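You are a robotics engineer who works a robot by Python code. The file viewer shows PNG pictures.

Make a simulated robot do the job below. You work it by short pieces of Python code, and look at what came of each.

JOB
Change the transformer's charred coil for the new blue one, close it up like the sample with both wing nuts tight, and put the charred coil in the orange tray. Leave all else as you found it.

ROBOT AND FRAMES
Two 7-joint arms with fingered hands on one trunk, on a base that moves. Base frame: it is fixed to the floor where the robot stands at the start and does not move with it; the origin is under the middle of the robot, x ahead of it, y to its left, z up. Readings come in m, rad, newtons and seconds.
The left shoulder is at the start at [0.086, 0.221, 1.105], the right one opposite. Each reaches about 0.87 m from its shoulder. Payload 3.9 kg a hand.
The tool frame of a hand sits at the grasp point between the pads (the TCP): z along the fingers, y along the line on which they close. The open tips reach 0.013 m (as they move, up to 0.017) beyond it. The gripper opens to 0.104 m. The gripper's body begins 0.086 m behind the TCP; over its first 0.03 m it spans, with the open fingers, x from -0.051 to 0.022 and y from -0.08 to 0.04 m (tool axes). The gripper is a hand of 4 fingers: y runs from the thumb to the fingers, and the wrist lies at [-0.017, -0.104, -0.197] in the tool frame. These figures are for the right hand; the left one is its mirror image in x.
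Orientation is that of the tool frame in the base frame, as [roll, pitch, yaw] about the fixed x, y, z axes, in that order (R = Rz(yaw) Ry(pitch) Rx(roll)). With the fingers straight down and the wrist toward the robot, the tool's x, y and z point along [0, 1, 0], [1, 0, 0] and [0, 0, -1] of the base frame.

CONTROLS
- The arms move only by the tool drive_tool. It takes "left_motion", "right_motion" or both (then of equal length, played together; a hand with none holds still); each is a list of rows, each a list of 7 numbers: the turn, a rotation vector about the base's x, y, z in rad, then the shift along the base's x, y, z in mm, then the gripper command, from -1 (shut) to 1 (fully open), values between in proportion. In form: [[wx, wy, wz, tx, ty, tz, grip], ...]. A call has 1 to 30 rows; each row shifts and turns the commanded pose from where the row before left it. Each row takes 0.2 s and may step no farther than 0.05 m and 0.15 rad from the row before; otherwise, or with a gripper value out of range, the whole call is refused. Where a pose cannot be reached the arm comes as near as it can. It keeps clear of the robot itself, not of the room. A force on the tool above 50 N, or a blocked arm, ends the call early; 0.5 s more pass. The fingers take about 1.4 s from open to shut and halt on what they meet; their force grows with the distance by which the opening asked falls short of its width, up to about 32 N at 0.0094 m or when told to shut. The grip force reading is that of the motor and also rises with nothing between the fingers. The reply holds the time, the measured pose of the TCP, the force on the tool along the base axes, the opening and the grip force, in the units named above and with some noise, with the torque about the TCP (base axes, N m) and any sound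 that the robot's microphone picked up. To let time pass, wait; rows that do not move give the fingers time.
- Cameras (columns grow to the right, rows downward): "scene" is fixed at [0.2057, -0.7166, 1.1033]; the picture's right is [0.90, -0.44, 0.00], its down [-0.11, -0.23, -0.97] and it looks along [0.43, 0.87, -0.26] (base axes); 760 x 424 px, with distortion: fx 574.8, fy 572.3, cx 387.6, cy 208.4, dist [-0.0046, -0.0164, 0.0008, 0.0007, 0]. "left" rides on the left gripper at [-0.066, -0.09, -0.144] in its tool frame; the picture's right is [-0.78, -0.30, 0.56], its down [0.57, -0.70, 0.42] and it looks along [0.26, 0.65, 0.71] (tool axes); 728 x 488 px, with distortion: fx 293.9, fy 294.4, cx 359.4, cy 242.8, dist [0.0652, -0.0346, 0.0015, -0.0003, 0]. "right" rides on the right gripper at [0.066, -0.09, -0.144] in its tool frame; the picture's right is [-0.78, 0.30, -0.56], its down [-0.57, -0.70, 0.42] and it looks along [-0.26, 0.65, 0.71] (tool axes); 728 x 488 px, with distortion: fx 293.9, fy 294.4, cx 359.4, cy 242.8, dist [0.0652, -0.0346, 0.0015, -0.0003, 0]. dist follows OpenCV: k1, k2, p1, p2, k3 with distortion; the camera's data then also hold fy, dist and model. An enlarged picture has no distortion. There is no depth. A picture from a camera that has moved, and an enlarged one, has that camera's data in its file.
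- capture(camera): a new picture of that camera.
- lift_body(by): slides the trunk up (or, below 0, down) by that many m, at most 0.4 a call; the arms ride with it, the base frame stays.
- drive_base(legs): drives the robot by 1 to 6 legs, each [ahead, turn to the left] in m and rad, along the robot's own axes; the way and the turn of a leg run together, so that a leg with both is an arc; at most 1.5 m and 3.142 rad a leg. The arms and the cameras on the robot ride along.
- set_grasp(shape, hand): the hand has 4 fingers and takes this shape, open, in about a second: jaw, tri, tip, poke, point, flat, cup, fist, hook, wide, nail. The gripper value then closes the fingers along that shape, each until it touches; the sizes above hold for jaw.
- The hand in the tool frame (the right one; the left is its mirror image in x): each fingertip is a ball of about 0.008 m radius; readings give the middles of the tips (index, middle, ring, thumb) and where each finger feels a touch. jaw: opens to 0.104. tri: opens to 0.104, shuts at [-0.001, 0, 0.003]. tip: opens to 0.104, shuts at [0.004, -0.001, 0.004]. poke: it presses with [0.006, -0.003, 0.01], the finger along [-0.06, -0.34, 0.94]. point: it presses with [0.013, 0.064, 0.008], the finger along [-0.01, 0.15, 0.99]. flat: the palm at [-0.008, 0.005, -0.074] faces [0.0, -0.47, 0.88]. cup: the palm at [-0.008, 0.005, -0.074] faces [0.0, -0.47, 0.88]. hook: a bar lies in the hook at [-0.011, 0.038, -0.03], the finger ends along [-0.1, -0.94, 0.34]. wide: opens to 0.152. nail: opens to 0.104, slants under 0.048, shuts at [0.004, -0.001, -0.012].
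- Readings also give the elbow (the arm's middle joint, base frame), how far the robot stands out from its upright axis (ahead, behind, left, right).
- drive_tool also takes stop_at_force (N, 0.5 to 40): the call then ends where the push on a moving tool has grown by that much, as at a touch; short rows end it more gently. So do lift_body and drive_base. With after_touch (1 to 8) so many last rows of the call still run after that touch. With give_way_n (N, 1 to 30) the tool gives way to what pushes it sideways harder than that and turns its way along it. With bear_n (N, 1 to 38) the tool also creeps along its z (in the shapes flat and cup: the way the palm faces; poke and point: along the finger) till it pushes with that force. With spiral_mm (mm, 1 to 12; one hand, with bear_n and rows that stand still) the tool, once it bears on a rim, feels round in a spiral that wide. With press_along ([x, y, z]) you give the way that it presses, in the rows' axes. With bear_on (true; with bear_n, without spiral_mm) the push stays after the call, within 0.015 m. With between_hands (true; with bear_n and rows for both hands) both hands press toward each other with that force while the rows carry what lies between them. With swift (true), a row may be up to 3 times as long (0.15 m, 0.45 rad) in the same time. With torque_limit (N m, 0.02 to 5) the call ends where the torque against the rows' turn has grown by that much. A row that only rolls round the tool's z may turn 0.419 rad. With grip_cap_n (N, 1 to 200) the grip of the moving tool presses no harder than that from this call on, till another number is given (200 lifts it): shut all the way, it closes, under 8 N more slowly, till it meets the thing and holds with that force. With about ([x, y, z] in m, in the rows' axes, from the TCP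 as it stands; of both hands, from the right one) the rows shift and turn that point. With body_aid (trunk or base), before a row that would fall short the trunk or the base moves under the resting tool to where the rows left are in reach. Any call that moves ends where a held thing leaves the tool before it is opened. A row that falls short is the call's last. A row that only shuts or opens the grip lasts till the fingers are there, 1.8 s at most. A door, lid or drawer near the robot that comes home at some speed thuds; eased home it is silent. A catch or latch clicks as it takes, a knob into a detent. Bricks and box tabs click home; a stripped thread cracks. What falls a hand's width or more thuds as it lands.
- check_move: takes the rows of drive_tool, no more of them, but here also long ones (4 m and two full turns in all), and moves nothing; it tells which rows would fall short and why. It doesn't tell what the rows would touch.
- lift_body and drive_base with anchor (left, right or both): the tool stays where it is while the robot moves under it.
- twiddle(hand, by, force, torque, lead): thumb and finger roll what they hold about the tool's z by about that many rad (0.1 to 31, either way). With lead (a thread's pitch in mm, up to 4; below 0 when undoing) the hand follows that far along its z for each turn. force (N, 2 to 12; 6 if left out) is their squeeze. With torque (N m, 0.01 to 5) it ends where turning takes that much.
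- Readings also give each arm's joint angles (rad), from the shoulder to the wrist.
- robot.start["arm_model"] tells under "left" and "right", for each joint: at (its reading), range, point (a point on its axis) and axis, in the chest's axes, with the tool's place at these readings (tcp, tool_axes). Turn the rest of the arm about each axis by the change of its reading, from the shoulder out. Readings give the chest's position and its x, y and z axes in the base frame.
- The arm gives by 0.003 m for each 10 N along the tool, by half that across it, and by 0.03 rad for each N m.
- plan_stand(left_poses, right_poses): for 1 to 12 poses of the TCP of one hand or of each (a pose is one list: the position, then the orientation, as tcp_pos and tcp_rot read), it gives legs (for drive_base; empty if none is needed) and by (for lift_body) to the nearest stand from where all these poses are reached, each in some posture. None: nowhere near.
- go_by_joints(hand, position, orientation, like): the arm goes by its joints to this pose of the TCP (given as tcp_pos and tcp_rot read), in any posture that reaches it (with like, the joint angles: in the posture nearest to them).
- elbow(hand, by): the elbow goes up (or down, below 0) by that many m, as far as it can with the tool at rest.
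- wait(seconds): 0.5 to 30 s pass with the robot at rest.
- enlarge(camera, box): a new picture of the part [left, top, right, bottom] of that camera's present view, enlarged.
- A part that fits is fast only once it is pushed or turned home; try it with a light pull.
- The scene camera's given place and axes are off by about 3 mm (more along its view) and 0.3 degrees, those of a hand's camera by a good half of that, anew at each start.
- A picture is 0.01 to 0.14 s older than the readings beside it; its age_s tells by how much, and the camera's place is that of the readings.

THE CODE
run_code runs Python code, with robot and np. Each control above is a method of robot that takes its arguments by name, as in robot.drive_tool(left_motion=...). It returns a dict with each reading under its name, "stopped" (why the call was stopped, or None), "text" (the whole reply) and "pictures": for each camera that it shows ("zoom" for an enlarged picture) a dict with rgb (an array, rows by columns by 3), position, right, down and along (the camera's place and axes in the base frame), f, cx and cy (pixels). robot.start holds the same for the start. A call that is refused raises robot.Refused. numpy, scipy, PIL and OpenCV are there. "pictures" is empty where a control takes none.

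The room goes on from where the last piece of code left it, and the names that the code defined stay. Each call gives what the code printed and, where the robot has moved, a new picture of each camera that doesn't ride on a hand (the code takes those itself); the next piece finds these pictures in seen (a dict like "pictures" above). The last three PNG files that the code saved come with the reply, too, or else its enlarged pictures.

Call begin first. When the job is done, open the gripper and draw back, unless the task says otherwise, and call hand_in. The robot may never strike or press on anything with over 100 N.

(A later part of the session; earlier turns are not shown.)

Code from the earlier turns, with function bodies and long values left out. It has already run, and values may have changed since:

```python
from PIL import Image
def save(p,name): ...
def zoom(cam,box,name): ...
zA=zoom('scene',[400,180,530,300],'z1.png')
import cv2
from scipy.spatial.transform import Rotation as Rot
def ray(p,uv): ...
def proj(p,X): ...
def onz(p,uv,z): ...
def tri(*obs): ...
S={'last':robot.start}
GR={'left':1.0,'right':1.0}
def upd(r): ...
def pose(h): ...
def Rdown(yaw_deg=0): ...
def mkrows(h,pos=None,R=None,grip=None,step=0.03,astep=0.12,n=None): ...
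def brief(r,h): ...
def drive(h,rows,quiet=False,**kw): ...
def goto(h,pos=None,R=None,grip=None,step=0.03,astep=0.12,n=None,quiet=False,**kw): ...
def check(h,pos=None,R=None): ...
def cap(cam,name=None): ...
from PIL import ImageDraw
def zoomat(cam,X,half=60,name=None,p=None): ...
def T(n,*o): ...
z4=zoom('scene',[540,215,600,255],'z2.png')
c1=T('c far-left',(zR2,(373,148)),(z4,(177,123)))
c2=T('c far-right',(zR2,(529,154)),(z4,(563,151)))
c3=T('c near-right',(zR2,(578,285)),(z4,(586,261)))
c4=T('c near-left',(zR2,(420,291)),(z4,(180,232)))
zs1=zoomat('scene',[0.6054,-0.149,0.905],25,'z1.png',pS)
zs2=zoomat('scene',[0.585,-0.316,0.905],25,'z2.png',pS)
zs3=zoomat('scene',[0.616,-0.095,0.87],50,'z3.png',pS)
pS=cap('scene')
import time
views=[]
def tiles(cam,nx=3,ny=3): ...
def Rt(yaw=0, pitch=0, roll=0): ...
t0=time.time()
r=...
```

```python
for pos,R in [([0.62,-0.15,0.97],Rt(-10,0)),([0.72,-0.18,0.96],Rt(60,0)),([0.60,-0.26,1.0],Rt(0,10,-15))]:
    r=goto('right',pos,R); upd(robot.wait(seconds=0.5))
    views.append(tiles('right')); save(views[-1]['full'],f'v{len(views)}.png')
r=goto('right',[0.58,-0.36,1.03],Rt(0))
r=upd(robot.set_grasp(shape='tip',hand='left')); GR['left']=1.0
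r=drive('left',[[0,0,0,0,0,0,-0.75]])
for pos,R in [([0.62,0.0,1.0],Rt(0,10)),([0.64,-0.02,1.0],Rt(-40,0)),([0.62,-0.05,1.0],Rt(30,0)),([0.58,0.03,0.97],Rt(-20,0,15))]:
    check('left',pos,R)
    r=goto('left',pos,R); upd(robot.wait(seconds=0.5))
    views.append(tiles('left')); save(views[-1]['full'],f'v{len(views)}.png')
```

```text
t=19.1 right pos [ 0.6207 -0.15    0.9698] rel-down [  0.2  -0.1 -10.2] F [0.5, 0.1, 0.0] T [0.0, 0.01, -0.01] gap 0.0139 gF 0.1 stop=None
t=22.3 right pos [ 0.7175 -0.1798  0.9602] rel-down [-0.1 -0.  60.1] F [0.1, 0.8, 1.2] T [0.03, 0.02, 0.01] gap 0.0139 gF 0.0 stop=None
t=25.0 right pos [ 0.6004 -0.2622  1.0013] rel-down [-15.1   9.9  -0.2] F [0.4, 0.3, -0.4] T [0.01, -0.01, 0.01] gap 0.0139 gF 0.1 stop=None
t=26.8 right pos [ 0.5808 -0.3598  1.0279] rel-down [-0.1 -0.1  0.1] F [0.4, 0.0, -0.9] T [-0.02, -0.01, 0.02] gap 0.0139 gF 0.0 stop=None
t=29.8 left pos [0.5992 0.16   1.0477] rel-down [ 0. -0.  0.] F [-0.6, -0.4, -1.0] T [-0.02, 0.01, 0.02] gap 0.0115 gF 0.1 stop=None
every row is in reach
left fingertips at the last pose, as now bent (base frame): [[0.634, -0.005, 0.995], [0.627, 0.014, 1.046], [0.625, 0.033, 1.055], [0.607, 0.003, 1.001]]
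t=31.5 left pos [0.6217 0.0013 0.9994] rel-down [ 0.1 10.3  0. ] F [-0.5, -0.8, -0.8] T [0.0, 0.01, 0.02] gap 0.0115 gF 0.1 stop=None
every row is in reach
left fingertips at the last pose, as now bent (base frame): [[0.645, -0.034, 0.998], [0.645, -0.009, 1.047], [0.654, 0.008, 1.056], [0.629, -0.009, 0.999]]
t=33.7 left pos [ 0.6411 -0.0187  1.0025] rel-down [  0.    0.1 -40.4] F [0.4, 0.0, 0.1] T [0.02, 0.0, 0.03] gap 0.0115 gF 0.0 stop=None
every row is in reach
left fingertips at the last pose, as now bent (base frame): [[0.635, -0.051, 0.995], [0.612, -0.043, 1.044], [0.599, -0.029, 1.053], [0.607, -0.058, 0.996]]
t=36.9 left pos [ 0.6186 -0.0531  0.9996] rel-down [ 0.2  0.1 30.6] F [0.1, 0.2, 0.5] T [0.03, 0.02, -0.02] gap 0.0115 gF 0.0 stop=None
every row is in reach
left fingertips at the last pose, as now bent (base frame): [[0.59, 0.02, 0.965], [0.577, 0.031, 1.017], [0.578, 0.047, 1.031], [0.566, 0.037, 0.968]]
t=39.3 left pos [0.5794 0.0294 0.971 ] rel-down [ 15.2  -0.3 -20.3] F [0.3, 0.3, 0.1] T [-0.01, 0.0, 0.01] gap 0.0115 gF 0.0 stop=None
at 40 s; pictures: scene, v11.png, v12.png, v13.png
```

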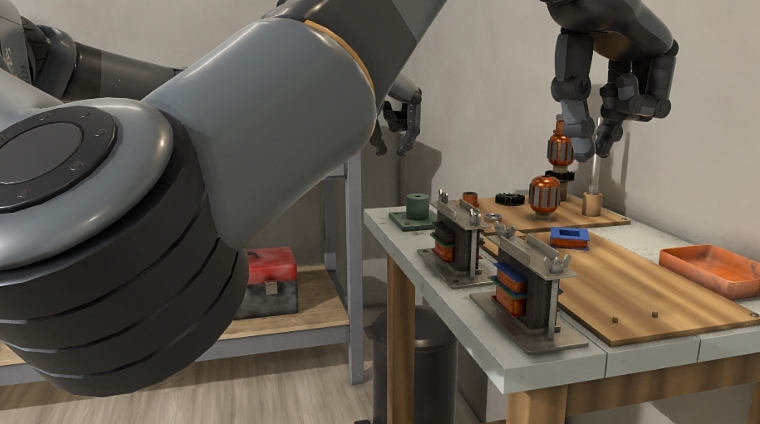

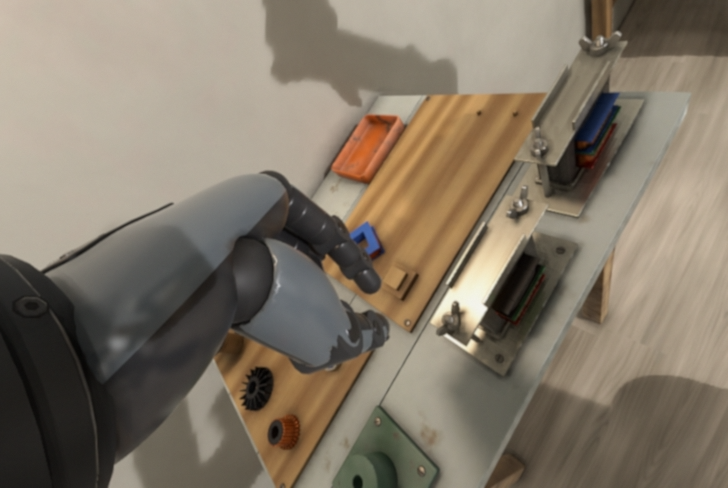

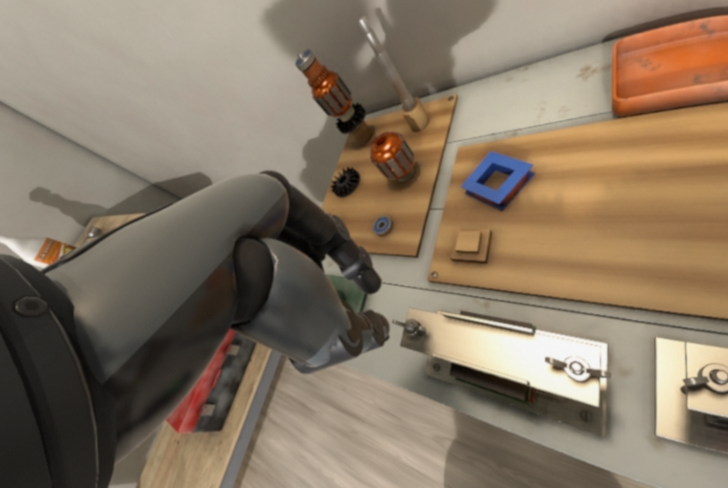

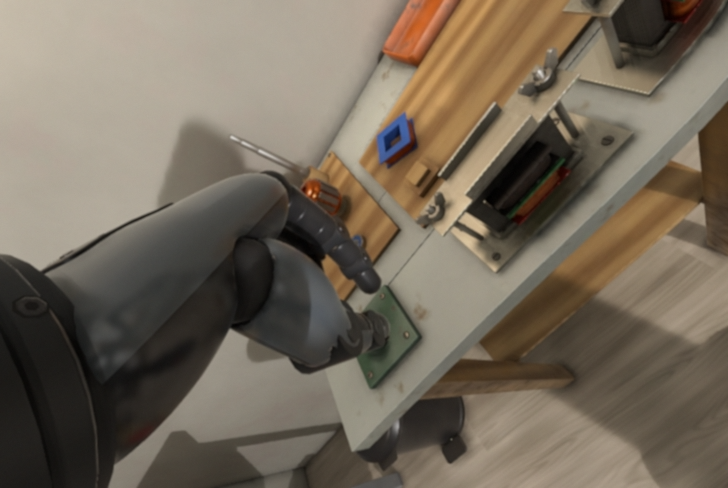

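```python
import pickle
pickle.dump(views,open('views.pkl','wb'))
def projN(p,X):
    X=X-np.array(p['position'])
    zc=X@np.array(p['along']); x=X@np.array(p['right'])/zc; y=X@np.array(p['down'])/zc
    if 'dist' in p:
        k1,k2,p1,p2,k3=p['dist']; r2=x*x+y*y; s=1+k1*r2+k2*r2**2+k3*r2**3
        x,y=x*s+2*p1*x*y+p2*(r2+2*x*x), y*s+p1*(r2+2*y*y)+2*p2*x*y
        zc=np.where(r2>2.6,-1,zc)
    u=x*p['f']+p['cx']; v=y*p.get('fy',p['f'])+p['cy']
    u=np.where(zc>0,u,-1e4); v=np.where(zc>0,v,-1e4)
    return u,v
def warp(pics,O,ex,ey,W,H,res):
    # image centred on O; columns along ex, rows along ey
    jj,ii=np.meshgrid(np.arange(W)-(W-1)/2,np.arange(H)-(H-1)/2)
    X=np.array(O)+jj[...,None]*res*np.array(ex)+ii[...,None]*res*np.array(ey)
    out=np.zeros((H,W,3),np.uint8)
    for p in pics:
        u,v=projN(p,X); h,w=p['rgb'].shape[:2]
        m=(u>=0)&(u<=w-1)&(v>=0)&(v<=h-1)
        if m.any():
            im=cv2.remap(p['rgb'],u.astype(np.float32),v.astype(np.float32),cv2.INTER_LINEAR)
            out[m]=im[m]
    return out
EX=np.array([0,-1.,0]);EY=np.array([-1.,0,0])
def top(view,O,W,H,res): return warp([view['full']]+view['tiles'],O,EX,EY,W,H,res)
ims=[top(v,[0.76,-0.12,0.826],500,380,0.0012) for v in views[1:]]
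Image.fromarray(np.vstack([np.hstack(ims[i:i+3]) for i in (0,3)])).save('a.png')
Image.fromarray(np.vstack([np.hstack(ims[i:i+3]) for i in (6,9)])).save('b.png')
for t in views[1]['tiles'][:3]: print(t['position'],t['along'],t['f'],t['cx'],t['cy'])
print(views[1]['full']['position'],views[1]['full']['along'])
```

```text
[ 0.5313 -0.1558  1.1657] [ 0.6489 -0.2654 -0.7131] 813.2 1040.6 703.2
[ 0.5313 -0.1558  1.1657] [ 0.6489 -0.2654 -0.7131] 891.6 351.7 722.6
[ 0.5313 -0.1558  1.1657] [ 0.6489 -0.2654 -0.7131] 780.4 -324.4 694.5
[ 0.5313 -0.1558  1.1657] [ 0.6489 -0.2654 -0.7131]
at 40 s; pictures: a.png, b.png
```

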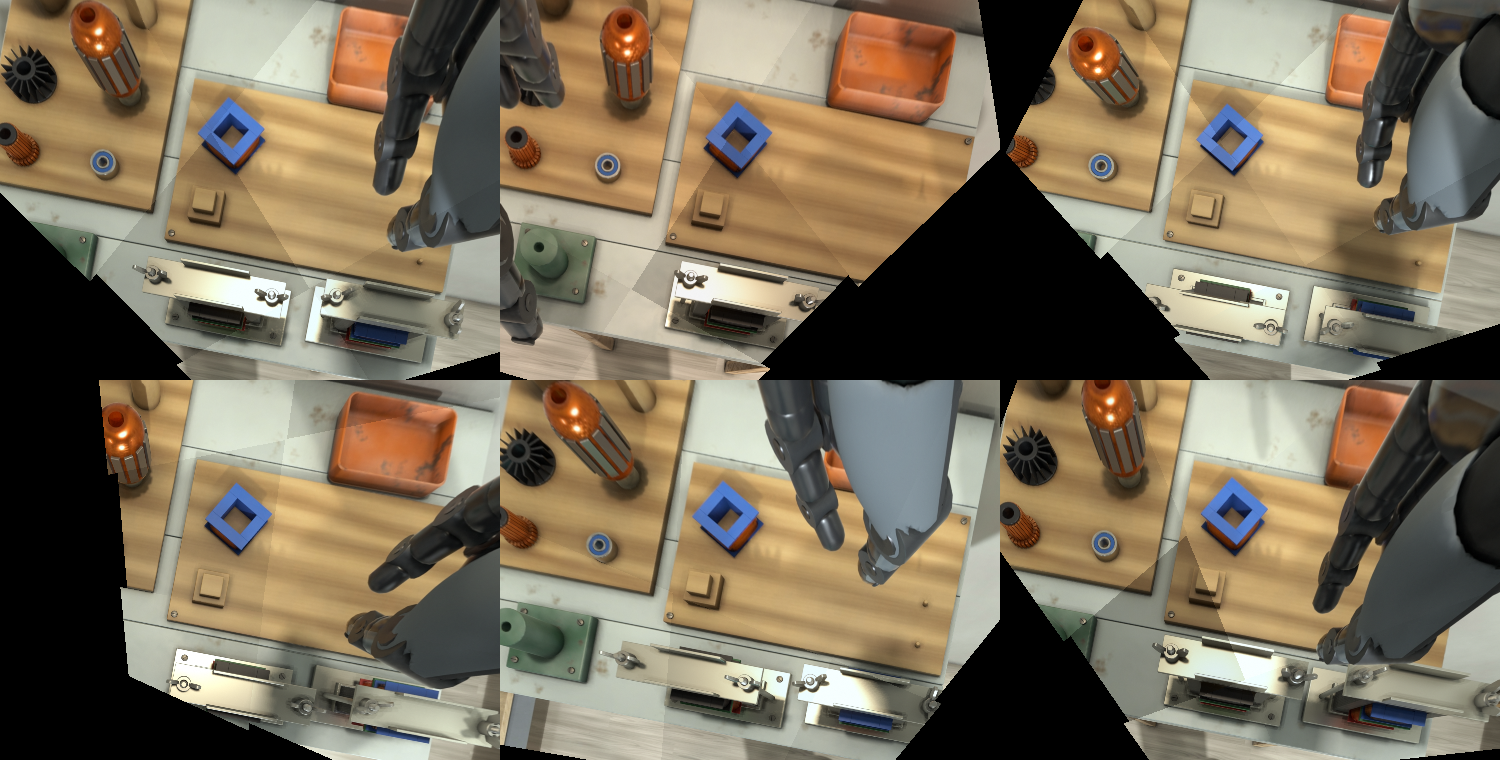

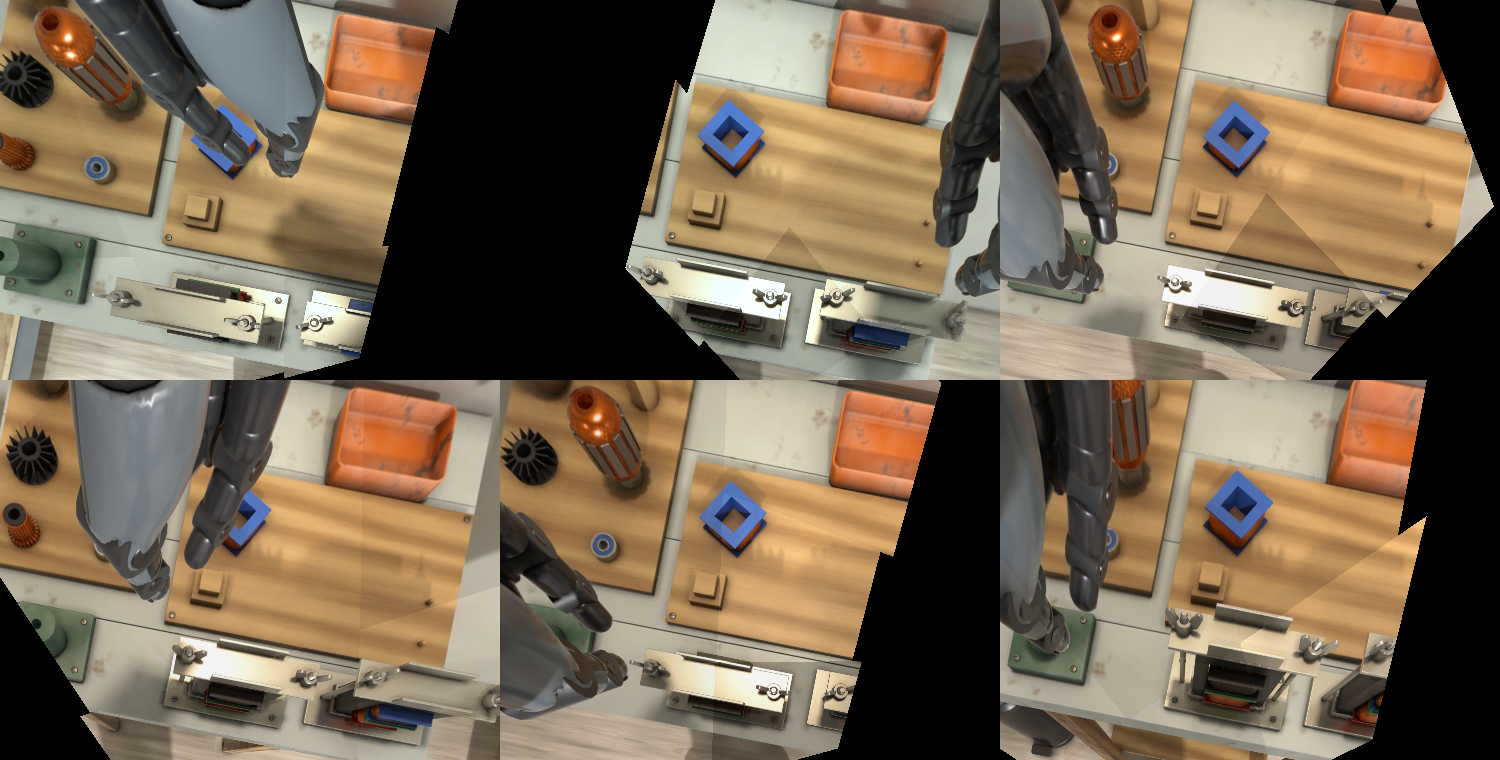

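```python
def fromtop(i,j,view,z):
    X=np.array([0.76,-0.12,0.826])+(i-249.5)*0.0012*EX+(j-189.5)*0.0012*EY
    o=np.array(view['full']['position']); d=X-o; return o+d*(z-o[2])/d[2]
v5=views[5]
F={'boardA':fromtop(173,235,v5,0.829),'boardB':fromtop(464,141,v5,0.829),'bearing':fromtop(100,166,v5,0.835),
   'stain1':fromtop(318,35,views[2],0.82),'stain2':fromtop(104,280,views[2],0.82),
   'sLF':np.array([0.6045,-0.0315,0.8265]),'sRF':np.array([0.5823,-0.148,0.8265]),'sRB':np.array([0.6278,-0.1578,0.8265]),'sLB':np.array([0.650,-0.041,0.8265]),
   'g1':fromtop(85,243,v5,0.829),'g2':fromtop(73,290,v5,0.829),
   'c1':c1,'c2':c2,'c3':c3,'c4':c4,'blk':fromtop(205,207,views[3],0.842),'seam':fromtop(177,158,views[2],0.82)}
def besttile(view,X):
    best=None
    for t in view['tiles']:
        u,v=projN(t,np.array(X)); h,w=t['rgb'].shape[:2]
        m=min(u,w-u,v,h-v)
        if best is None or m>best[0]: best=(m,t)
    return best
def patch(view,X,n=100,res=0.00035):
    m,t=besttile(view,X)
    return warp([view['full']]+view['tiles']+[t],X,EX,EY,n,n,res)
rows=[np.hstack([patch(v,F[k],80,0.00045) for k in F]) for v in views]
Image.fromarray(np.vstack(rows)).save('a.png'); print(list(F))
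```

```text
['boardA', 'boardB', 'bearing', 'stain1', 'stain2', 'sLF', 'sRF', 'sRB', 'sLB', 'g1', 'g2', 'c1', 'c2', 'c3', 'c4', 'blk', 'seam']
at 40 s; pictures: a.png
```

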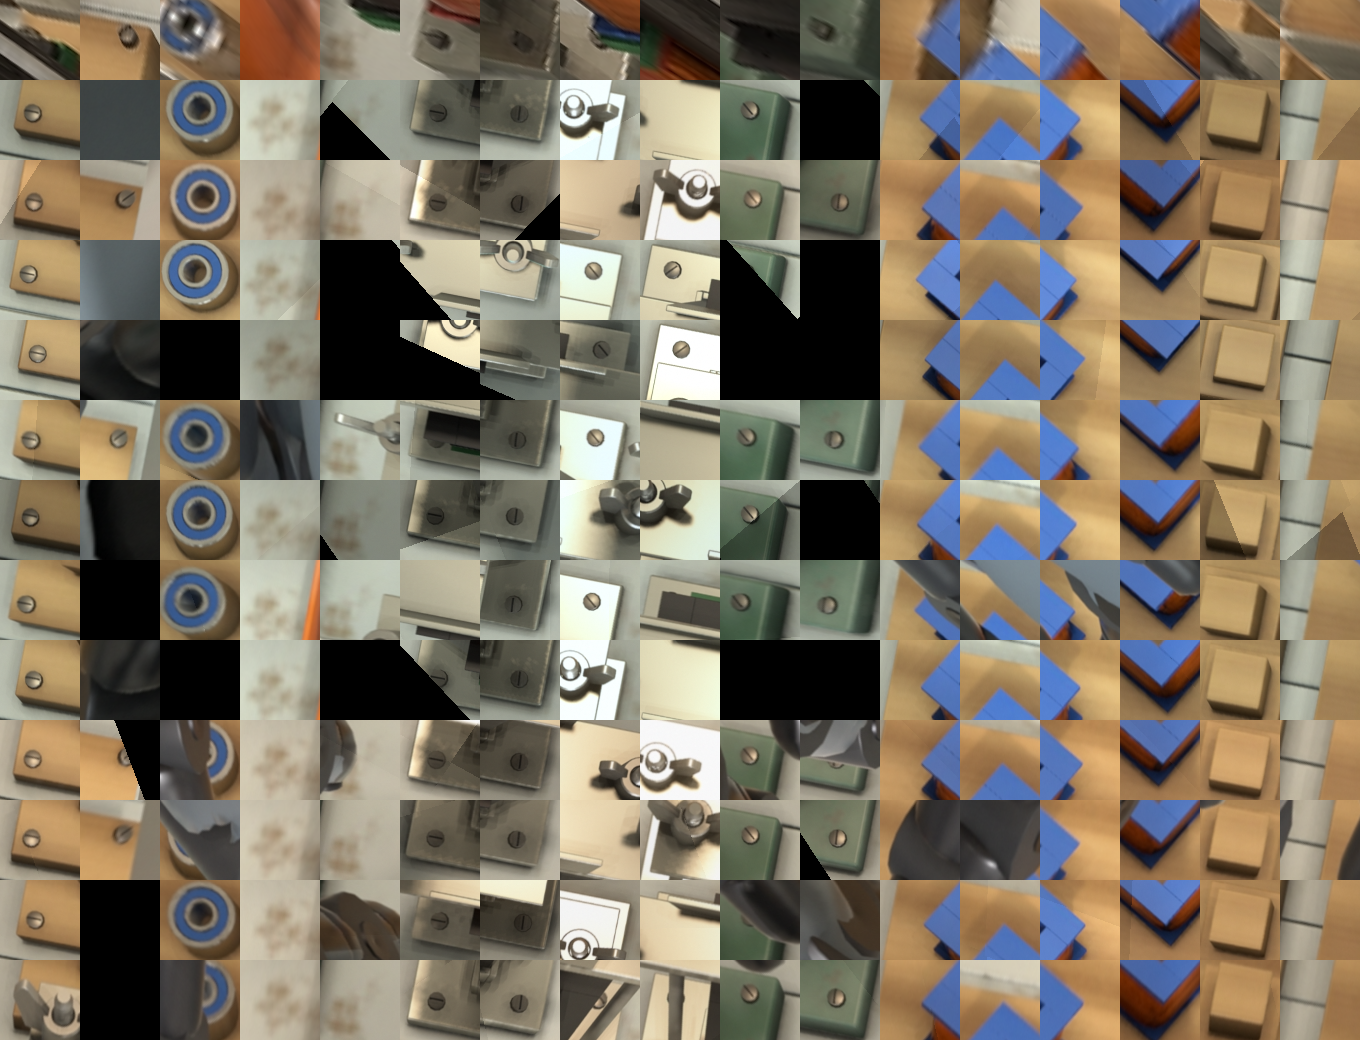

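```python
from scipy.optimize import least_squares
valid={'boardA':[1,2,3,4,5,6,7,8,9,10,11],'boardB':[2,5,10],'bearing':[1,2,3,5,6,7,11],'stain1':[1,2,3,4,6,7,8,9,10,11,12],'stain2':[2,5,6,10,12],
'sLF':[1,2,6,8,9,10,11,12],'sRF':[1,2,5,6,7,8,9,10,11,12],'sRB':[3,4,5,7],'sLB':[3,4],'g1':[1,2,5,6,7,9,10,12],'g2':[2,5,7,10,12],
'c1':[1,2,3,4,5,6,8,9,11,12],'c2':[1,2,3,4,5,6,8,9,11,12],'c3':[1,2,3,4,5,6,8,9,10,11,12],'c4':[1,2,3,4,5,6,7,8,9,10,11,12],'seam':[]}
ref={'boardA':(4,38,34),'boardB':(5,38,38),'bearing':(3,37,31),'stain1':(2,32,40),'stain2':(10,25,52),'sLF':(10,36,39),'sRF':(5,37,40),'sRB':(3,33,31),'sLB':(3,32,30),'g1':(2,34,40),'g2':(2,41,42),
'c1':(6,38,45),'c2':(6,39,45),'c3':(6,36,44),'c4':(4,40,40)}
res=0.00015;N=240
def feat(im,k):
    im=im.astype(np.float32)
    if k[0]=='c': 
        return np.clip((im[...,2]-im[...,0]-40)/40,0,1)*np.clip((im[...,2]-130)/30,0,1)
    if k=='bearing': return im[...,2]-im[...,0]
    g=np.log(im.mean(2)+10); return cv2.GaussianBlur(g,(0,0),1.5)
OBS=[]
for k,(rv,ru,rvv) in ref.items():
    rad={'bearing':60,'stain1':75,'stain2':55}.get(k,30)
    X0=F[k]+(ru-39.5)*0.00045*EX+(rvv-39.5)*0.00045*EY
    tpl=feat(patch(views[rv],X0,2*rad+1,res),k)
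    out=[]
    for vi in valid[k]:
        n=2*rad+1+80
        im=feat(patch(views[vi],X0,n,res),k)
        m=cv2.matchTemplate(im,tpl,cv2.TM_CCOEFF_NORMED); _,mx,_,(i,j)=cv2.minMaxLoc(m)
        X=X0+(i-40)*res*EX+(j-40)*res*EY
        out.append((vi,round(mx,2),i-40,j-40))
        if mx>0.55:
            o=np.array(besttile(views[vi],X0)[1]['position']);d=X-o
            OBS.append((k,vi,d/np.linalg.norm(d)))
    print(k,out)
def camR(p): return np.stack([p['right'],p['down'],p['along']],1)
keys=sorted(set(o[0] for o in OBS))
def resid(x,perview=False):
    r=[]
    for k,vi,d in OBS:
        v=views[vi];c=x[:6] if v['cam']=='right' else x[6:12]
        Rc=camR(v['full']); o=v['full']['position']+Rc@c[:3]/1000
        dd=Rc@Rot.from_rotvec(c[3:]/1000).apply(np.linalg.solve(Rc,d))
        X=x[12+3*keys.index(k):][:3]/1000; e=X-o; e=e-dd*(e@dd)/(dd@dd)
        r+=list(e*1000/0.3)
    r+=list(x[:3]/2.5)+list(x[3:6]/4)+list(x[6:9]/2.5)+list(x[9:12]/4)
    return np.array(r)
x0=np.r_[np.zeros(12),np.concatenate([F[k]*1000 for k in keys])]
sol=least_squares(resid,x0,loss='soft_l1')
print(sol.x[:12].round(2)); e=np.linalg.norm(resid(sol.x)[:-12].reshape(-1,3),axis=1)*0.3
print('rms',np.sqrt((e**2).mean()),np.median(e))
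for vi in range(1,13): print(vi,views[vi]['cam'],np.round([ee for ee,o in zip(e,OBS) if o[1]==vi],1))
for k in keys: print(k,sol.x[12+3*keys.index(k):][:3].round(1))
J=sol.jac; print(np.sqrt(np.diag(np.linalg.inv(J.T@J)))[:15].round(2))
```

```text
boardA [(1, 0.79, -13, -3), (2, 0.74, -11, 24), (3, 0.87, -26, 1), (4, 1.0, 0, 0), (5, 0.79, -18, 19), (6, 0.75, -21, 10), (7, 0.83, -32, 31), (8, 0.79, -10, 18), (9, 0.82, -14, 15), (10, 0.71, -18, 13), (11, 0.85, -6, 18)]
boardB [(2, 0.53, 20, 3), (5, 1.0, 0, 0), (10, 0.67, 11, -12)]
bearing [(1, 0.99, 13, -8), (2, 0.98, 24, 17), (3, 1.0, 0, 0), (5, 0.97, 5, 15), (6, 0.99, 13, 7), (7, 0.97, -10, 28), (11, 0.98, 19, 10)]
stain1 [(1, 1.0, -10, -32), (2, 1.0, 0, 0), (3, 1.0, -24, -24), (4, 1.0, 6, -31), (6, 1.0, -22, -13), (7, 1.0, -28, 16), (8, 1.0, -15, 4), (9, 1.0, 2, -12), (10, 1.0, -8, -14), (11, 1.0, 8, -10), (12, 1.0, 8, -21)]
stain2 [(2, 0.96, 5, 12), (5, 0.99, -3, 4), (6, 0.92, 8, -9), (10, 1.0, 0, 0), (12, 1.0, 0, 3)]
sLF [(1, 0.89, 9, -15), (2, 0.98, 8, 13), (6, 0.95, 0, -7), (8, 0.35, -14, 36), (9, 0.95, 4, 7), (10, 1.0, 0, 0), (11, 0.84, 14, 10), (12, 0.92, 4, 8)]
sRF [(1, 0.83, 8, -17), (2, 0.58, 16, 15), (5, 1.0, 0, 0), (6, 0.67, -9, -10), (7, 0.87, -11, 12), (8, 0.86, 8, -1), (9, 0.63, 12, 8), (10, 0.62, -4, 0), (11, 0.79, 20, 9), (12, 0.65, 3, 13)]
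sRB [(3, 1.0, 0, 0), (4, 0.76, 24, -5), (5, 0.93, 6, 21), (7, 0.95, -5, 32)]
sLB [(3, 1.0, 0, 0), (4, 0.89, 25, -1)]
g1 [(1, 0.85, -9, -25), (2, 1.0, 0, 0), (5, 0.69, -20, -6), (6, 0.86, -9, -13), (7, 0.63, -37, 8), (9, 0.96, -10, -9), (10, 0.99, -7, -11), (12, 0.93, -9, -16)]
g2 [(2, 1.0, 0, 0), (5, 0.71, -18, -9), (7, 0.66, -37, 8), (10, 0.98, -6, -12), (12, 0.95, -11, -12)]
c1 [(1, 0.99, 10, -17), (2, 0.99, 17, 11), (3, 1.0, -4, -13), (4, 0.99, 24, -14), (5, 1.0, 6, 10), (6, 1.0, 0, 0), (8, 1.0, 11, 9), (9, 0.99, 15, -1), (11, 1.0, 22, 2), (12, 0.98, 20, -4)]
c2 [(1, 1.0, 8, -17), (2, 1.0, 18, 12), (3, 1.0, -4, -12), (4, 1.0, 24, -14), (5, 1.0, 3, 12), (6, 1.0, 0, 0), (8, 1.0, 10, 11), (9, 1.0, 17, 0), (11, 1.0, 23, 2), (12, 1.0, 19, -2)]
c3 [(1, 1.0, 11, -16), (2, 0.99, 15, 11), (3, 1.0, 17, 33), (4, 0.99, 25, -16), (5, 1.0, 6, 12), (6, 1.0, 0, 0), (8, 1.0, 12, 11), (9, 1.0, 17, 0), (10, 1.0, 6, 0), (11, 1.0, 26, 3), (12, 1.0, 19, -2)]
c4 [(1, 1.0, 40, 15), (2, 0.99, -8, 21), (3, 1.0, -15, 27), (4, 1.0, 14, 23), (5, 1.0, -22, 23), (6, 1.0, -25, 13), (7, 0.99, -34, 35), (8, 1.0, -15, 22), (9, 0.99, -11, 14), (10, 1.0, -17, 11), (11, 0.99, -3, 18), (12, 0.99, -8, 7)]
[ 3.92  1.26 -2.55 -6.61 -4.85  0.65  2.27  0.56  2.37  3.02 -1.29  1.34]
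rms 1.409514739519566 0.7466654858205862
1 right [1.1 1.  0.8 0.1 1.3 0.7 1.1 1.1 1.2 8.9]
2 left [0.5 0.9 0.9 0.1 0.6 0.7 0.5 0.1 1.  1.  0.8 0.3]
3 right [1.8 2.4 1.7 1.2 0.9 2.4 2.2 5.5 2.3]
4 right [1.3 0.7 0.3 0.9 0.4 0.5 1.2 4.7]
5 right [0.7 0.2 0.8 0.1 0.1 1.2 0.7 0.6 0.4 0.4 0.2 0.6]
6 right [1.  1.1 1.4 0.2 1.4 0.9 1.5 1.3 1.  0.6 0.8]
7 right [1.2 1.1 1.  2.  0.4 0.9 1.1 1.4]
8 right [0.1 0.9 0.7 0.4 0.1 0.2 0.3]
9 left [0.3 0.2 0.1 0.3 0.7 0.1 0.1 0.3 0.5]
10 left [0.3 0.2 0.7 0.8 0.8 1.9 0.4 0.7 1.1 1. ]
11 left [1.1 1.2 0.1 0.4 1.  0.4 0.3 0.3 0.8]
12 left [0.7 0.4 0.4 1.2 0.5 0.9 0.4 0.1 0.6 0.6]
bearing [782.3  47.2 836.1]
boardA [703.9 -28.7 828.1]
boardB [ 821.4 -383.6  822.9]
c1 [808.7 -65.7 842.8]
c2 [ 850.  -101.5  842.4]
c3 [ 815.  -140.8  841.4]
c4 [ 772.4 -102.6  843.1]
g1 [693.6  74.9 831.8]
g2 [637.3  85.6 832. ]
sLB [650.7 -40.8 832. ]
sLF [604.7 -31.3 822.9]
sRB [ 627.6 -158.3  827.3]
sRF [ 581.2 -149.3  823. ]
stain1 [ 954.3 -203.7  818.2]
stain2 [646.8  60.3 819.9]
[0.6  0.56 0.45 1.32 1.47 0.79 0.57 0.73 0.44 1.73 1.21 0.92 1.   0.95 1.47]
at 40 s; pictures: none, as the robot has not moved
```

```python
OBS=[o for o in OBS if o[0] not in('c4','boardB','sLB') and not(o[0]=='c3' and o[1]==3)]
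keys=sorted(set(o[0] for o in OBS)); nk=len(keys)
def resid(x):
    r=[]; pv=x[12+3*nk:].reshape(-1,6)
    for k,vi,d in OBS:
        v=views[vi];c=(x[:6] if v['cam']=='right' else x[6:12])+pv[vi-1]
        Rc=camR(v['full']); o=v['full']['position']+Rc@c[:3]/1000
        dd=Rc@Rot.from_rotvec(c[3:]/1000).apply(np.linalg.solve(Rc,d))
        X=x[12+3*keys.index(k):][:3]/1000; e=X-o; e=e-dd*(e@dd)/(dd@dd)
        r+=list(e*1000/0.2)
    r+=list(x[:3]/2.)+list(x[3:6]/3.5)+list(x[6:9]/2.)+list(x[9:12]/3.5)
    r+=list((pv/np.array([.8,.8,.8,2.5,2.5,2.5])).ravel())
    return np.array(r)
x0=np.r_[np.zeros(12),np.concatenate([F[k]*1000 for k in keys]),np.zeros(72)]
sol=least_squares(resid,x0,loss='soft_l1',f_scale=2)
print(sol.x[:12].round(2)); e=np.linalg.norm(resid(sol.x)[:3*len(OBS)].reshape(-1,3),axis=1)*0.2
print('rms',np.sqrt((e**2).mean()),np.median(e))
PV=sol.x[12+3*nk:].reshape(-1,6)
for vi in range(1,13): print(vi,views[vi]['cam'],PV[vi-1].round(1),np.round([ee for ee,o in zip(e,OBS) if o[1]==vi],1))
MAP={k:sol.x[12+3*keys.index(k):][:3]/1000 for k in keys}
for k in keys: print(k,(MAP[k]*1000).round(1))
MNT={'right':sol.x[:6].copy(),'left':sol.x[6:12].copy()}
for i in range(4):
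    r=upd(robot.wait(seconds=0.5)); print(r['right_tcp_pos'],r['right_tcp_rot'],r['left_tcp_pos'],r['robot x, y, heading'],r['chest position'],cap('right')['position'])
```

```text
[ 1.3   1.   -2.32 -5.24  1.28 -0.15 -0.02 -0.22  1.28  1.    2.17 -0.75]
rms 0.19250363269789839 0.11081339726345635
1 right [-0.9 -0.1 -0.4 -0.7 -0.9  0.2] [0.2 0.  0.1 0.1 0.  0.1 0.1 0.1 0.1]
2 left [ 0.2  0.4  0.2  2.  -1.6  0.5] [0.2 0.1 0.1 0.2 0.2 0.7 0.2 0.2 0.1 0.1 0.3]
3 right [-0.   0.6  0.7 -2.1  0.9 -0.2] [0.1 0.1 0.1 0.1 0.2 0.1]
4 right [-0.7 -0.2  0.1 -1.  -0.8  1.1] [0.3 0.  0.2 0.1 0.1 0.2]
5 right [ 0.1 -0.2 -0.6  1.4  0.8 -1. ] [0.2 0.  0.2 0.2 0.1 0.  0.1 0.1 0.1 0.1]
6 right [ 1.5 -0.6 -0.3 -0.6 -0.7  0.3] [0.  0.1 0.  0.9 0.1 0.2 0.2 0.3 0.1 0.2]
7 right [ 0.7  1.2  0.5  0.1  0.2 -1.5] [0.2 0.1 0.1 0.2 0.1 0.1 0.1]
8 right [-0.2 -0.4 -0.3  0.6  1.2  1. ] [0.1 0.1 0.  0.2 0.1 0.2]
9 left [ 0.6  0.7  0.4  1.  -0.1 -0.4] [0.1 0.  0.1 0.3 0.1 0.  0.1 0.1]
10 left [-0.3 -0.9 -1.8  0.   1.5 -0. ] [0.1 0.1 0.1 0.1 0.2 0.1 0.1 0.2]
11 left [-0.5  0.5  0.7 -0.3  0.4  0.5] [0.1 0.1 0.  0.1 0.1 0.1 0.  0.1]
12 left [ 0.  -0.9  0.2 -2.2  0.8 -1. ] [0.1 0.1 0.1 0.3 0.1 0.3 0.6 0.3 0.3]
bearing [782.3  47.3 836.6]
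boardA [704.1 -28.5 828.3]
c1 [808.1 -65.1 844.3]
c2 [ 849.  -100.8  844.2]
c3 [ 814.2 -140.   843.6]
g1 [694.4  75.9 830.8]
g2 [638.1  87.  830.5]
sLF [604.1 -31.5 825.7]
sRB [ 628.5 -158.   825. ]
sRF [ 581.3 -149.   825.1]
stain1 [ 953.2 -202.9  820. ]
stain2 [647.5  60.8 819.6]
[0.5806, -0.3601, 1.0287] [3.139, 0.001, 1.573] [0.5795, 0.0305, 0.9705] [-0.0004, -0.0037, -0.002] [-0.0001, 0.0, 1.0955] [ 0.4903 -0.2943  1.1713]
[0.5806, -0.3601, 1.0286] [3.139, 0.001, 1.573] [0.5795, 0.0304, 0.9706] [-0.0004, -0.0037, -0.002] [-0.0001, 0.0, 1.0955] [ 0.4903 -0.2943  1.1713]
[0.5806, -0.3601, 1.0286] [3.139, 0.001, 1.573] [0.5794, 0.0303, 0.9705] [-0.0004, -0.0037, -0.002] [-0.0001, 0.0, 1.0955] [ 0.4903 -0.2943  1.1713]
[0.5806, -0.3601, 1.0286] [3.139, 0.001, 1.573] [0.5794, 0.0303, 0.9705] [-0.0004, -0.0037, -0.002] [-0.0001, 0.0, 1.0955] [ 0.4903 -0.2943  1.1713]
at 42 s; pictures: scene
```

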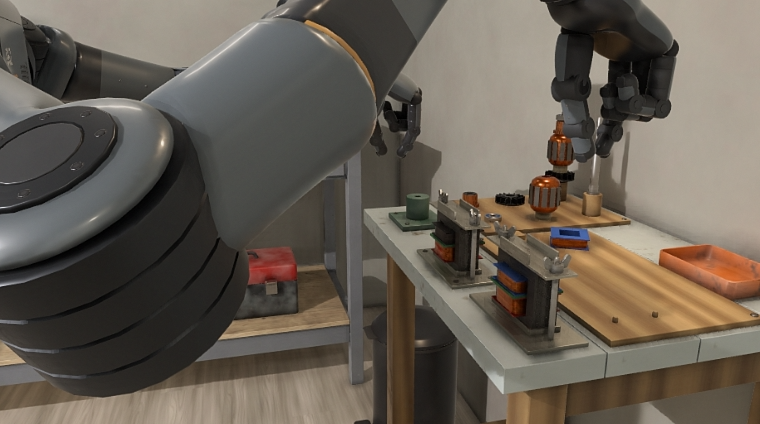

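```python
def applyc(p,c):
    q=dict(p);Rc=camR(p)
    q['position']=np.array(p['position'])+Rc@c[:3]/1000
    Rn=Rc@Rot.from_rotvec(c[3:]/1000).as_matrix()
    q['right'],q['down'],q['along']=Rn[:,0],Rn[:,1],Rn[:,2]
    return q
cv=[None]+[dict(cam=v['cam'],full=applyc(v['full'],MNT[v['cam']]+PV[i]),tiles=[applyc(t,MNT[v['cam']]+PV[i]) for t in v['tiles']]) for i,v in enumerate(views[1:])]
d=MAP['sLF']-MAP['sRF']; print('yaw',np.degrees(np.arctan2(d[0],d[1])),np.linalg.norm(d)); d2=MAP['sRB']-MAP['sRF']; print(np.degrees(np.arctan2(d2[1],d2[0])),np.linalg.norm(d2))
C=(MAP['sLF']+MAP['sRB'])/2; print(C)
YAW=-11.0
V=np.array([np.cos(np.radians(YAW)),np.sin(np.radians(YAW)),0]); U=np.array([-V[1],V[0],0]); Z=np.array([0,0,1.])
def W(v,u,z): return np.array([C[0],C[1],0])+V*v/1000+U*u/1000+Z*z/1000
def toW(X):
    d=np.array(X)-np.array([C[0],C[1],0]); return np.array([d@V,d@U,d[2]])*1000
def grid(im,res,step=10,col=(255,0,255),lab=None):
    im=Image.fromarray(im); dr=ImageDraw.Draw(im); w,h=im.size; s=step/1000/res
    for i in range(-int(w/2/s),int(w/2/s)+1):
        for j in range(-int(h/2/s),int(h/2/s)+1):
            x=(w-1)/2+i*s;y=(h-1)/2+j*s; L=6 if (i==0 and j==0) else 2
            dr.line([x-L,y,x+L,y],fill=col);dr.line([x,y-L,x,y+L],fill=col)
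    if lab: dr.text((3,3),lab,fill=(255,255,0))
    return np.array(im)
def wtop(pics,v,u,z,w,h,res=0.0002,step=10,lab=None): return grid(warp(pics,W(v,u,z),-U,-V,w,h,res),res,step,lab=lab)
def pics(v): return [v['full']]+v['tiles']
ims=[wtop(pics(cv[i]),0,0,897,750,300,lab=str(i)) for i in (1,2,3,5,6,7,10,11)]
Image.fromarray(np.vstack([np.hstack(ims[i:i+2]) for i in range(0,8,2)])).save('a.png')
```

```text
yaw 10.960826972901184 0.11969047132866645
-10.797070350538784 0.04800981848960254
[ 0.6163 -0.0947  0.8254]
at 42 s; pictures: a.png
```

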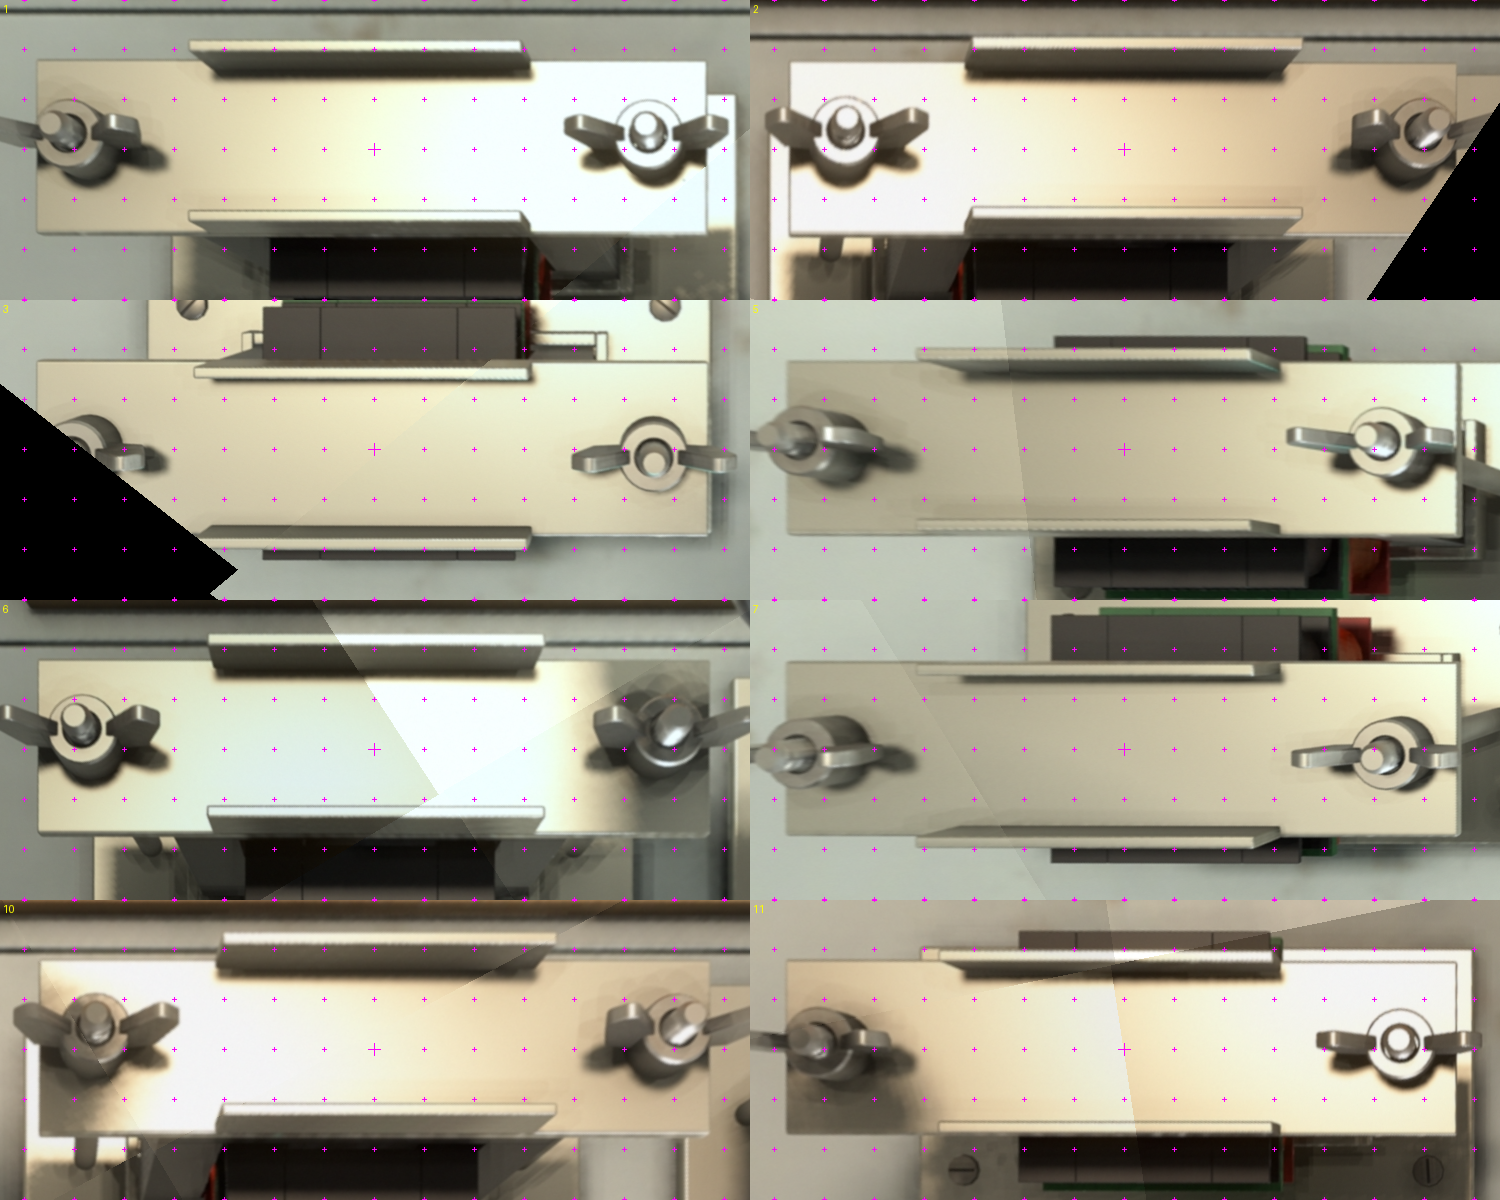

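```python
SO=[(zA,(348,355),MAP['sRF']),(zA,(241,248),MAP['sLF']),(zA,(468,341),MAP['sRB']),(z4,(177,123),MAP['c1']),(z4,(563,151),MAP['c2']),(z4,(586,261),MAP['c3']),
(zs1,(542,180),MAP['bearing']),(zs3,(173,171),MAP['g2']),(zs3,(249,285),MAP['sLF']),(zs1,(307,289),W(-17,-67,897.3)),(zs1,(527,269),W(17.4,-67,897.3)),(zs1,(9,64),W(-17,67,897.3))]
def rs(c):
    r=[]
    for p,uv,X in SO:
        o,d=ray(applyc(p,c),uv); e=X-o; r+=list((e-d*(e@d))*1000/0.3)
    return np.r_[r,c[:3]/3,c[3:]/5]
s=least_squares(rs,np.zeros(6),loss='soft_l1'); MNT['scene']=s.x; print(s.x, (np.linalg.norm(rs(s.x)[:-6].reshape(-1,3),axis=1)*0.3).round(2))
def fx(p,cam): return applyc(p,MNT[cam])
def onplane(p,uv,O,n):
    o,d=ray(p,uv); return o+d*((np.array(O)-o)@n)/(d@n)
q=fx(zs1,'scene')
print('stud tip',toW(onplane(q,(393,159),W(0,-55.5,0),U)))
print('hub top edge',toW(onplane(q,(346,200),W(0,-55.5,0),U)))
print('wing top',toW(onplane(q,(430,170),W(0,0,0),V)),toW(onplane(q,(360,128),W(0,0,0),V)))
print('bar bottom',toW(onplane(q,(309,305),W(0,-67,0),U)))
print('yoke seam',toW(onplane(q,(261,345),W(-13.5,0,0),V)),toW(onplane(q,(261,345),W(0,-42,0),U)),toW(onplane(q,(433,330),W(0,-42,0),U)))
print('rib top',toW(onplane(q,(222,152),W(-17,0,0),V)))
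ims=[wtop(pics(cv[i]),0,u,912.5,250,200,res=0.00015,step=5,lab=str(i)) for i in (1,2,5,6,7,10) for u in (55.5,-55.5)]
Image.fromarray(np.vstack([np.hstack(ims[i:i+4]) for i in range(0,12,4)])).save('a.png')
im=grid(warp([fx(zs3,'scene')],W(-14,0,868),-U,-Z,800,600,0.0002),0.0002); 
im2=grid(warp(pics(cv[12]),W(-14,0,868),-U,-Z,800,600,0.0002),0.0002); Image.fromarray(np.hstack([im,im2])).save('b.png')
```

```text
[-0.2292 -0.317  -2.0436 -1.8236 -0.2141 -0.6472] [0.21 0.25 0.81 0.34 0.18 0.36 0.57 0.31 0.32 0.6  0.11 0.36]
stud tip [  0.4405 -55.5    912.1797]
hub top edge [ -6.8206 -55.5    906.4062]
wing top [ -0.     -69.5857 914.3495] [ -0.     -44.071  913.9655]
bar bottom [-17.0416 -67.     894.4306]
yoke seam [-13.5    -41.0496 879.9619] [-13.8975 -42.     880.29  ] [ 14.3348 -42.     880.3342]
rib top [-17.     -31.5542 908.0998]
at 42 s; pictures: a.png, b.png
```

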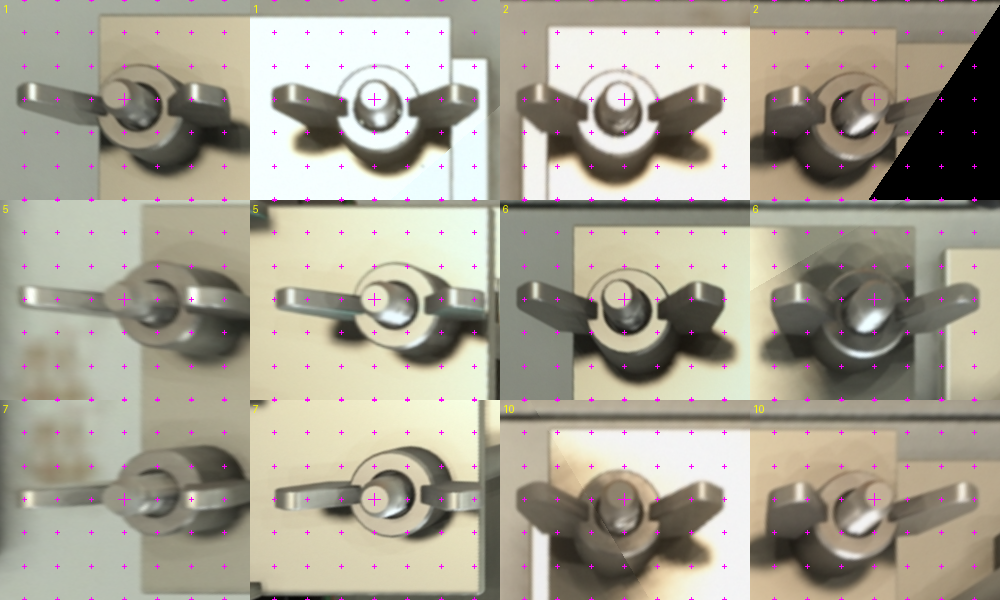

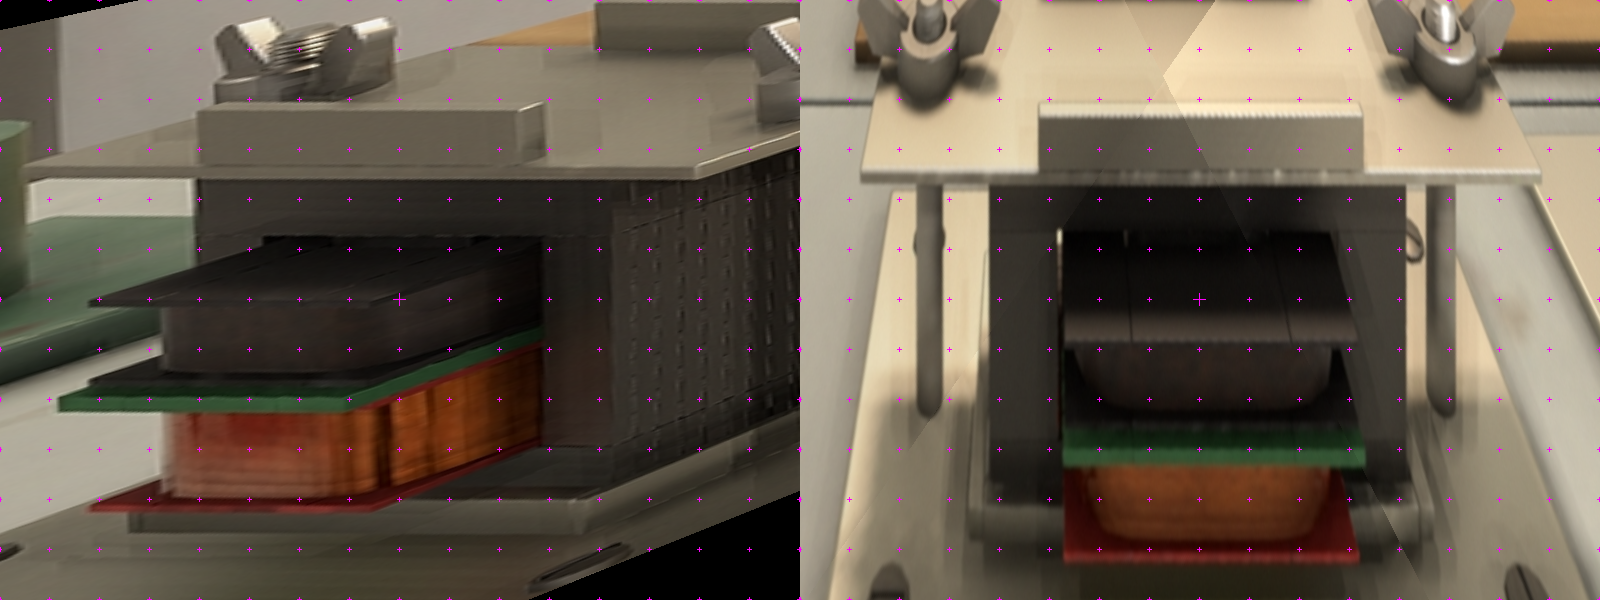

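```python
C=W(0.4,0.3,0)
print(C)
check('left',[0.47,0.10,0.97],Rt(-10,-20))
r=goto('left',[0.47,0.10,0.97],Rt(-10,-20))
check('left',[0.49,0.07,0.87],Rt(-10,-20))
r=goto('left',[0.49,0.07,0.87],Rt(-10,-20))
print(r['left_joint angles'],r['left_elbow'])
OFF=np.array([0.004,-0.001,0.004])
def gapcmd(mm): return float(np.clip(mm/49.5-1.0,-1,1))
def tcpfor(P,R,off=None): return np.array(P)-R.apply(OFF if off is None else off)
def pinch(h='right',off=None):
    p,R=pose(h); return p+R.apply(OFF if off is None else off)
def tips(h='right'):
    p,R=pose(h); return [toW(p+R.apply(t)).round(1) for t in np.array(S['last'][h+'_fingertips'])[[0,3]]]
def settle(h,pos,R,tol=0.0004,it=3,quiet=False):
    for i in range(it):
        upd(robot.wait(seconds=0.5)); p,R0=pose(h)
        if np.linalg.norm(p-pos)<tol and (R*R0.inv()).magnitude()<0.004: break
        goto(h,pos,R,quiet=True)
    if not quiet: brief(S['last'],h); print('  err mm',((pose(h)[0]-pos)*1000).round(1))
NR=W(0,-55.6,0);NL=W(0,55.6,0)
R=Rt(-24)
r=goto('right',tcpfor(NR+[0,0,0.98],R),R,grip=gapcmd(24))
r=goto('right',tcpfor(NR+[0,0,0.93],R),R)
settle('right',tcpfor(NR+[0,0,0.93],R),R)
print(tips())
def look(X,names=('z1.png','z2.png','z3.png'),hs=(30,45,50)):
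    out={}
    for cam,n,h in zip(('scene','left','right'),names,hs):
        if h: out[cam]=fx(zoomat(cam,X,h,n),cam)
    return out
L=look(NR+[0,0,0.915])
```

```text
[ 0.6168 -0.0945  0.    ]
every row is in reach
left fingertips at the last pose, as now bent (base frame): [[0.482, 0.09, 0.971], [0.454, 0.114, 1.011], [0.451, 0.134, 1.018], [0.457, 0.102, 0.962]]
t=43.6 left pos [0.4714 0.0992 0.9675] rel-down [ -0.4 -20.2 -10. ] F [-0.2, -0.1, -0.4] T [-0.01, -0.04, 0.01] gap 0.0115 gF 0.0 stop=None
every row is in reach
left fingertips at the last pose, as now bent (base frame): [[0.501, 0.061, 0.873], [0.473, 0.085, 0.914], [0.47, 0.104, 0.921], [0.476, 0.073, 0.865]]
t=44.9 left pos [0.4899 0.0708 0.8729] rel-down [  0.2 -19.9 -10.3] F [-0.1, -0.4, 0.2] T [0.0, -0.02, -0.02] gap 0.0115 gF 0.1 stop=None
[0.031, 0.225, -0.646, 2.358, -0.286, -1.377, 0.501] [0.1063, 0.2707, 0.8101]
t=47.0 right pos [ 0.607  -0.1541  0.9854] rel-down [ -0.2   0.5 -24.2] F [0.2, 0.5, -0.7] T [0.0, 0.0, 0.02] gap 0.0255 gF 0.0 stop=None
t=47.8 right pos [ 0.603  -0.1518  0.9344] rel-down [  0.3  -0.1 -24.1] F [-0.3, -0.1, -0.7] T [0.01, -0.01, -0.01] gap 0.0255 gF 0.0 stop=None
t=50.9 right pos [ 0.605  -0.1532  0.935 ] rel-down [ -0.2  -0.  -24.2] F [-0.4, -0.1, -0.1] T [0.01, 0.0, -0.02] gap 0.0255 gF 0.0 stop=None
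  err mm [-0.4 -0.   1. ]
[array([ 20. , -56.5, 930.8]), array([-21.3, -54.4, 933. ])]
at 51 s; pictures: scene, z1.png, z2.png, z3.png
```

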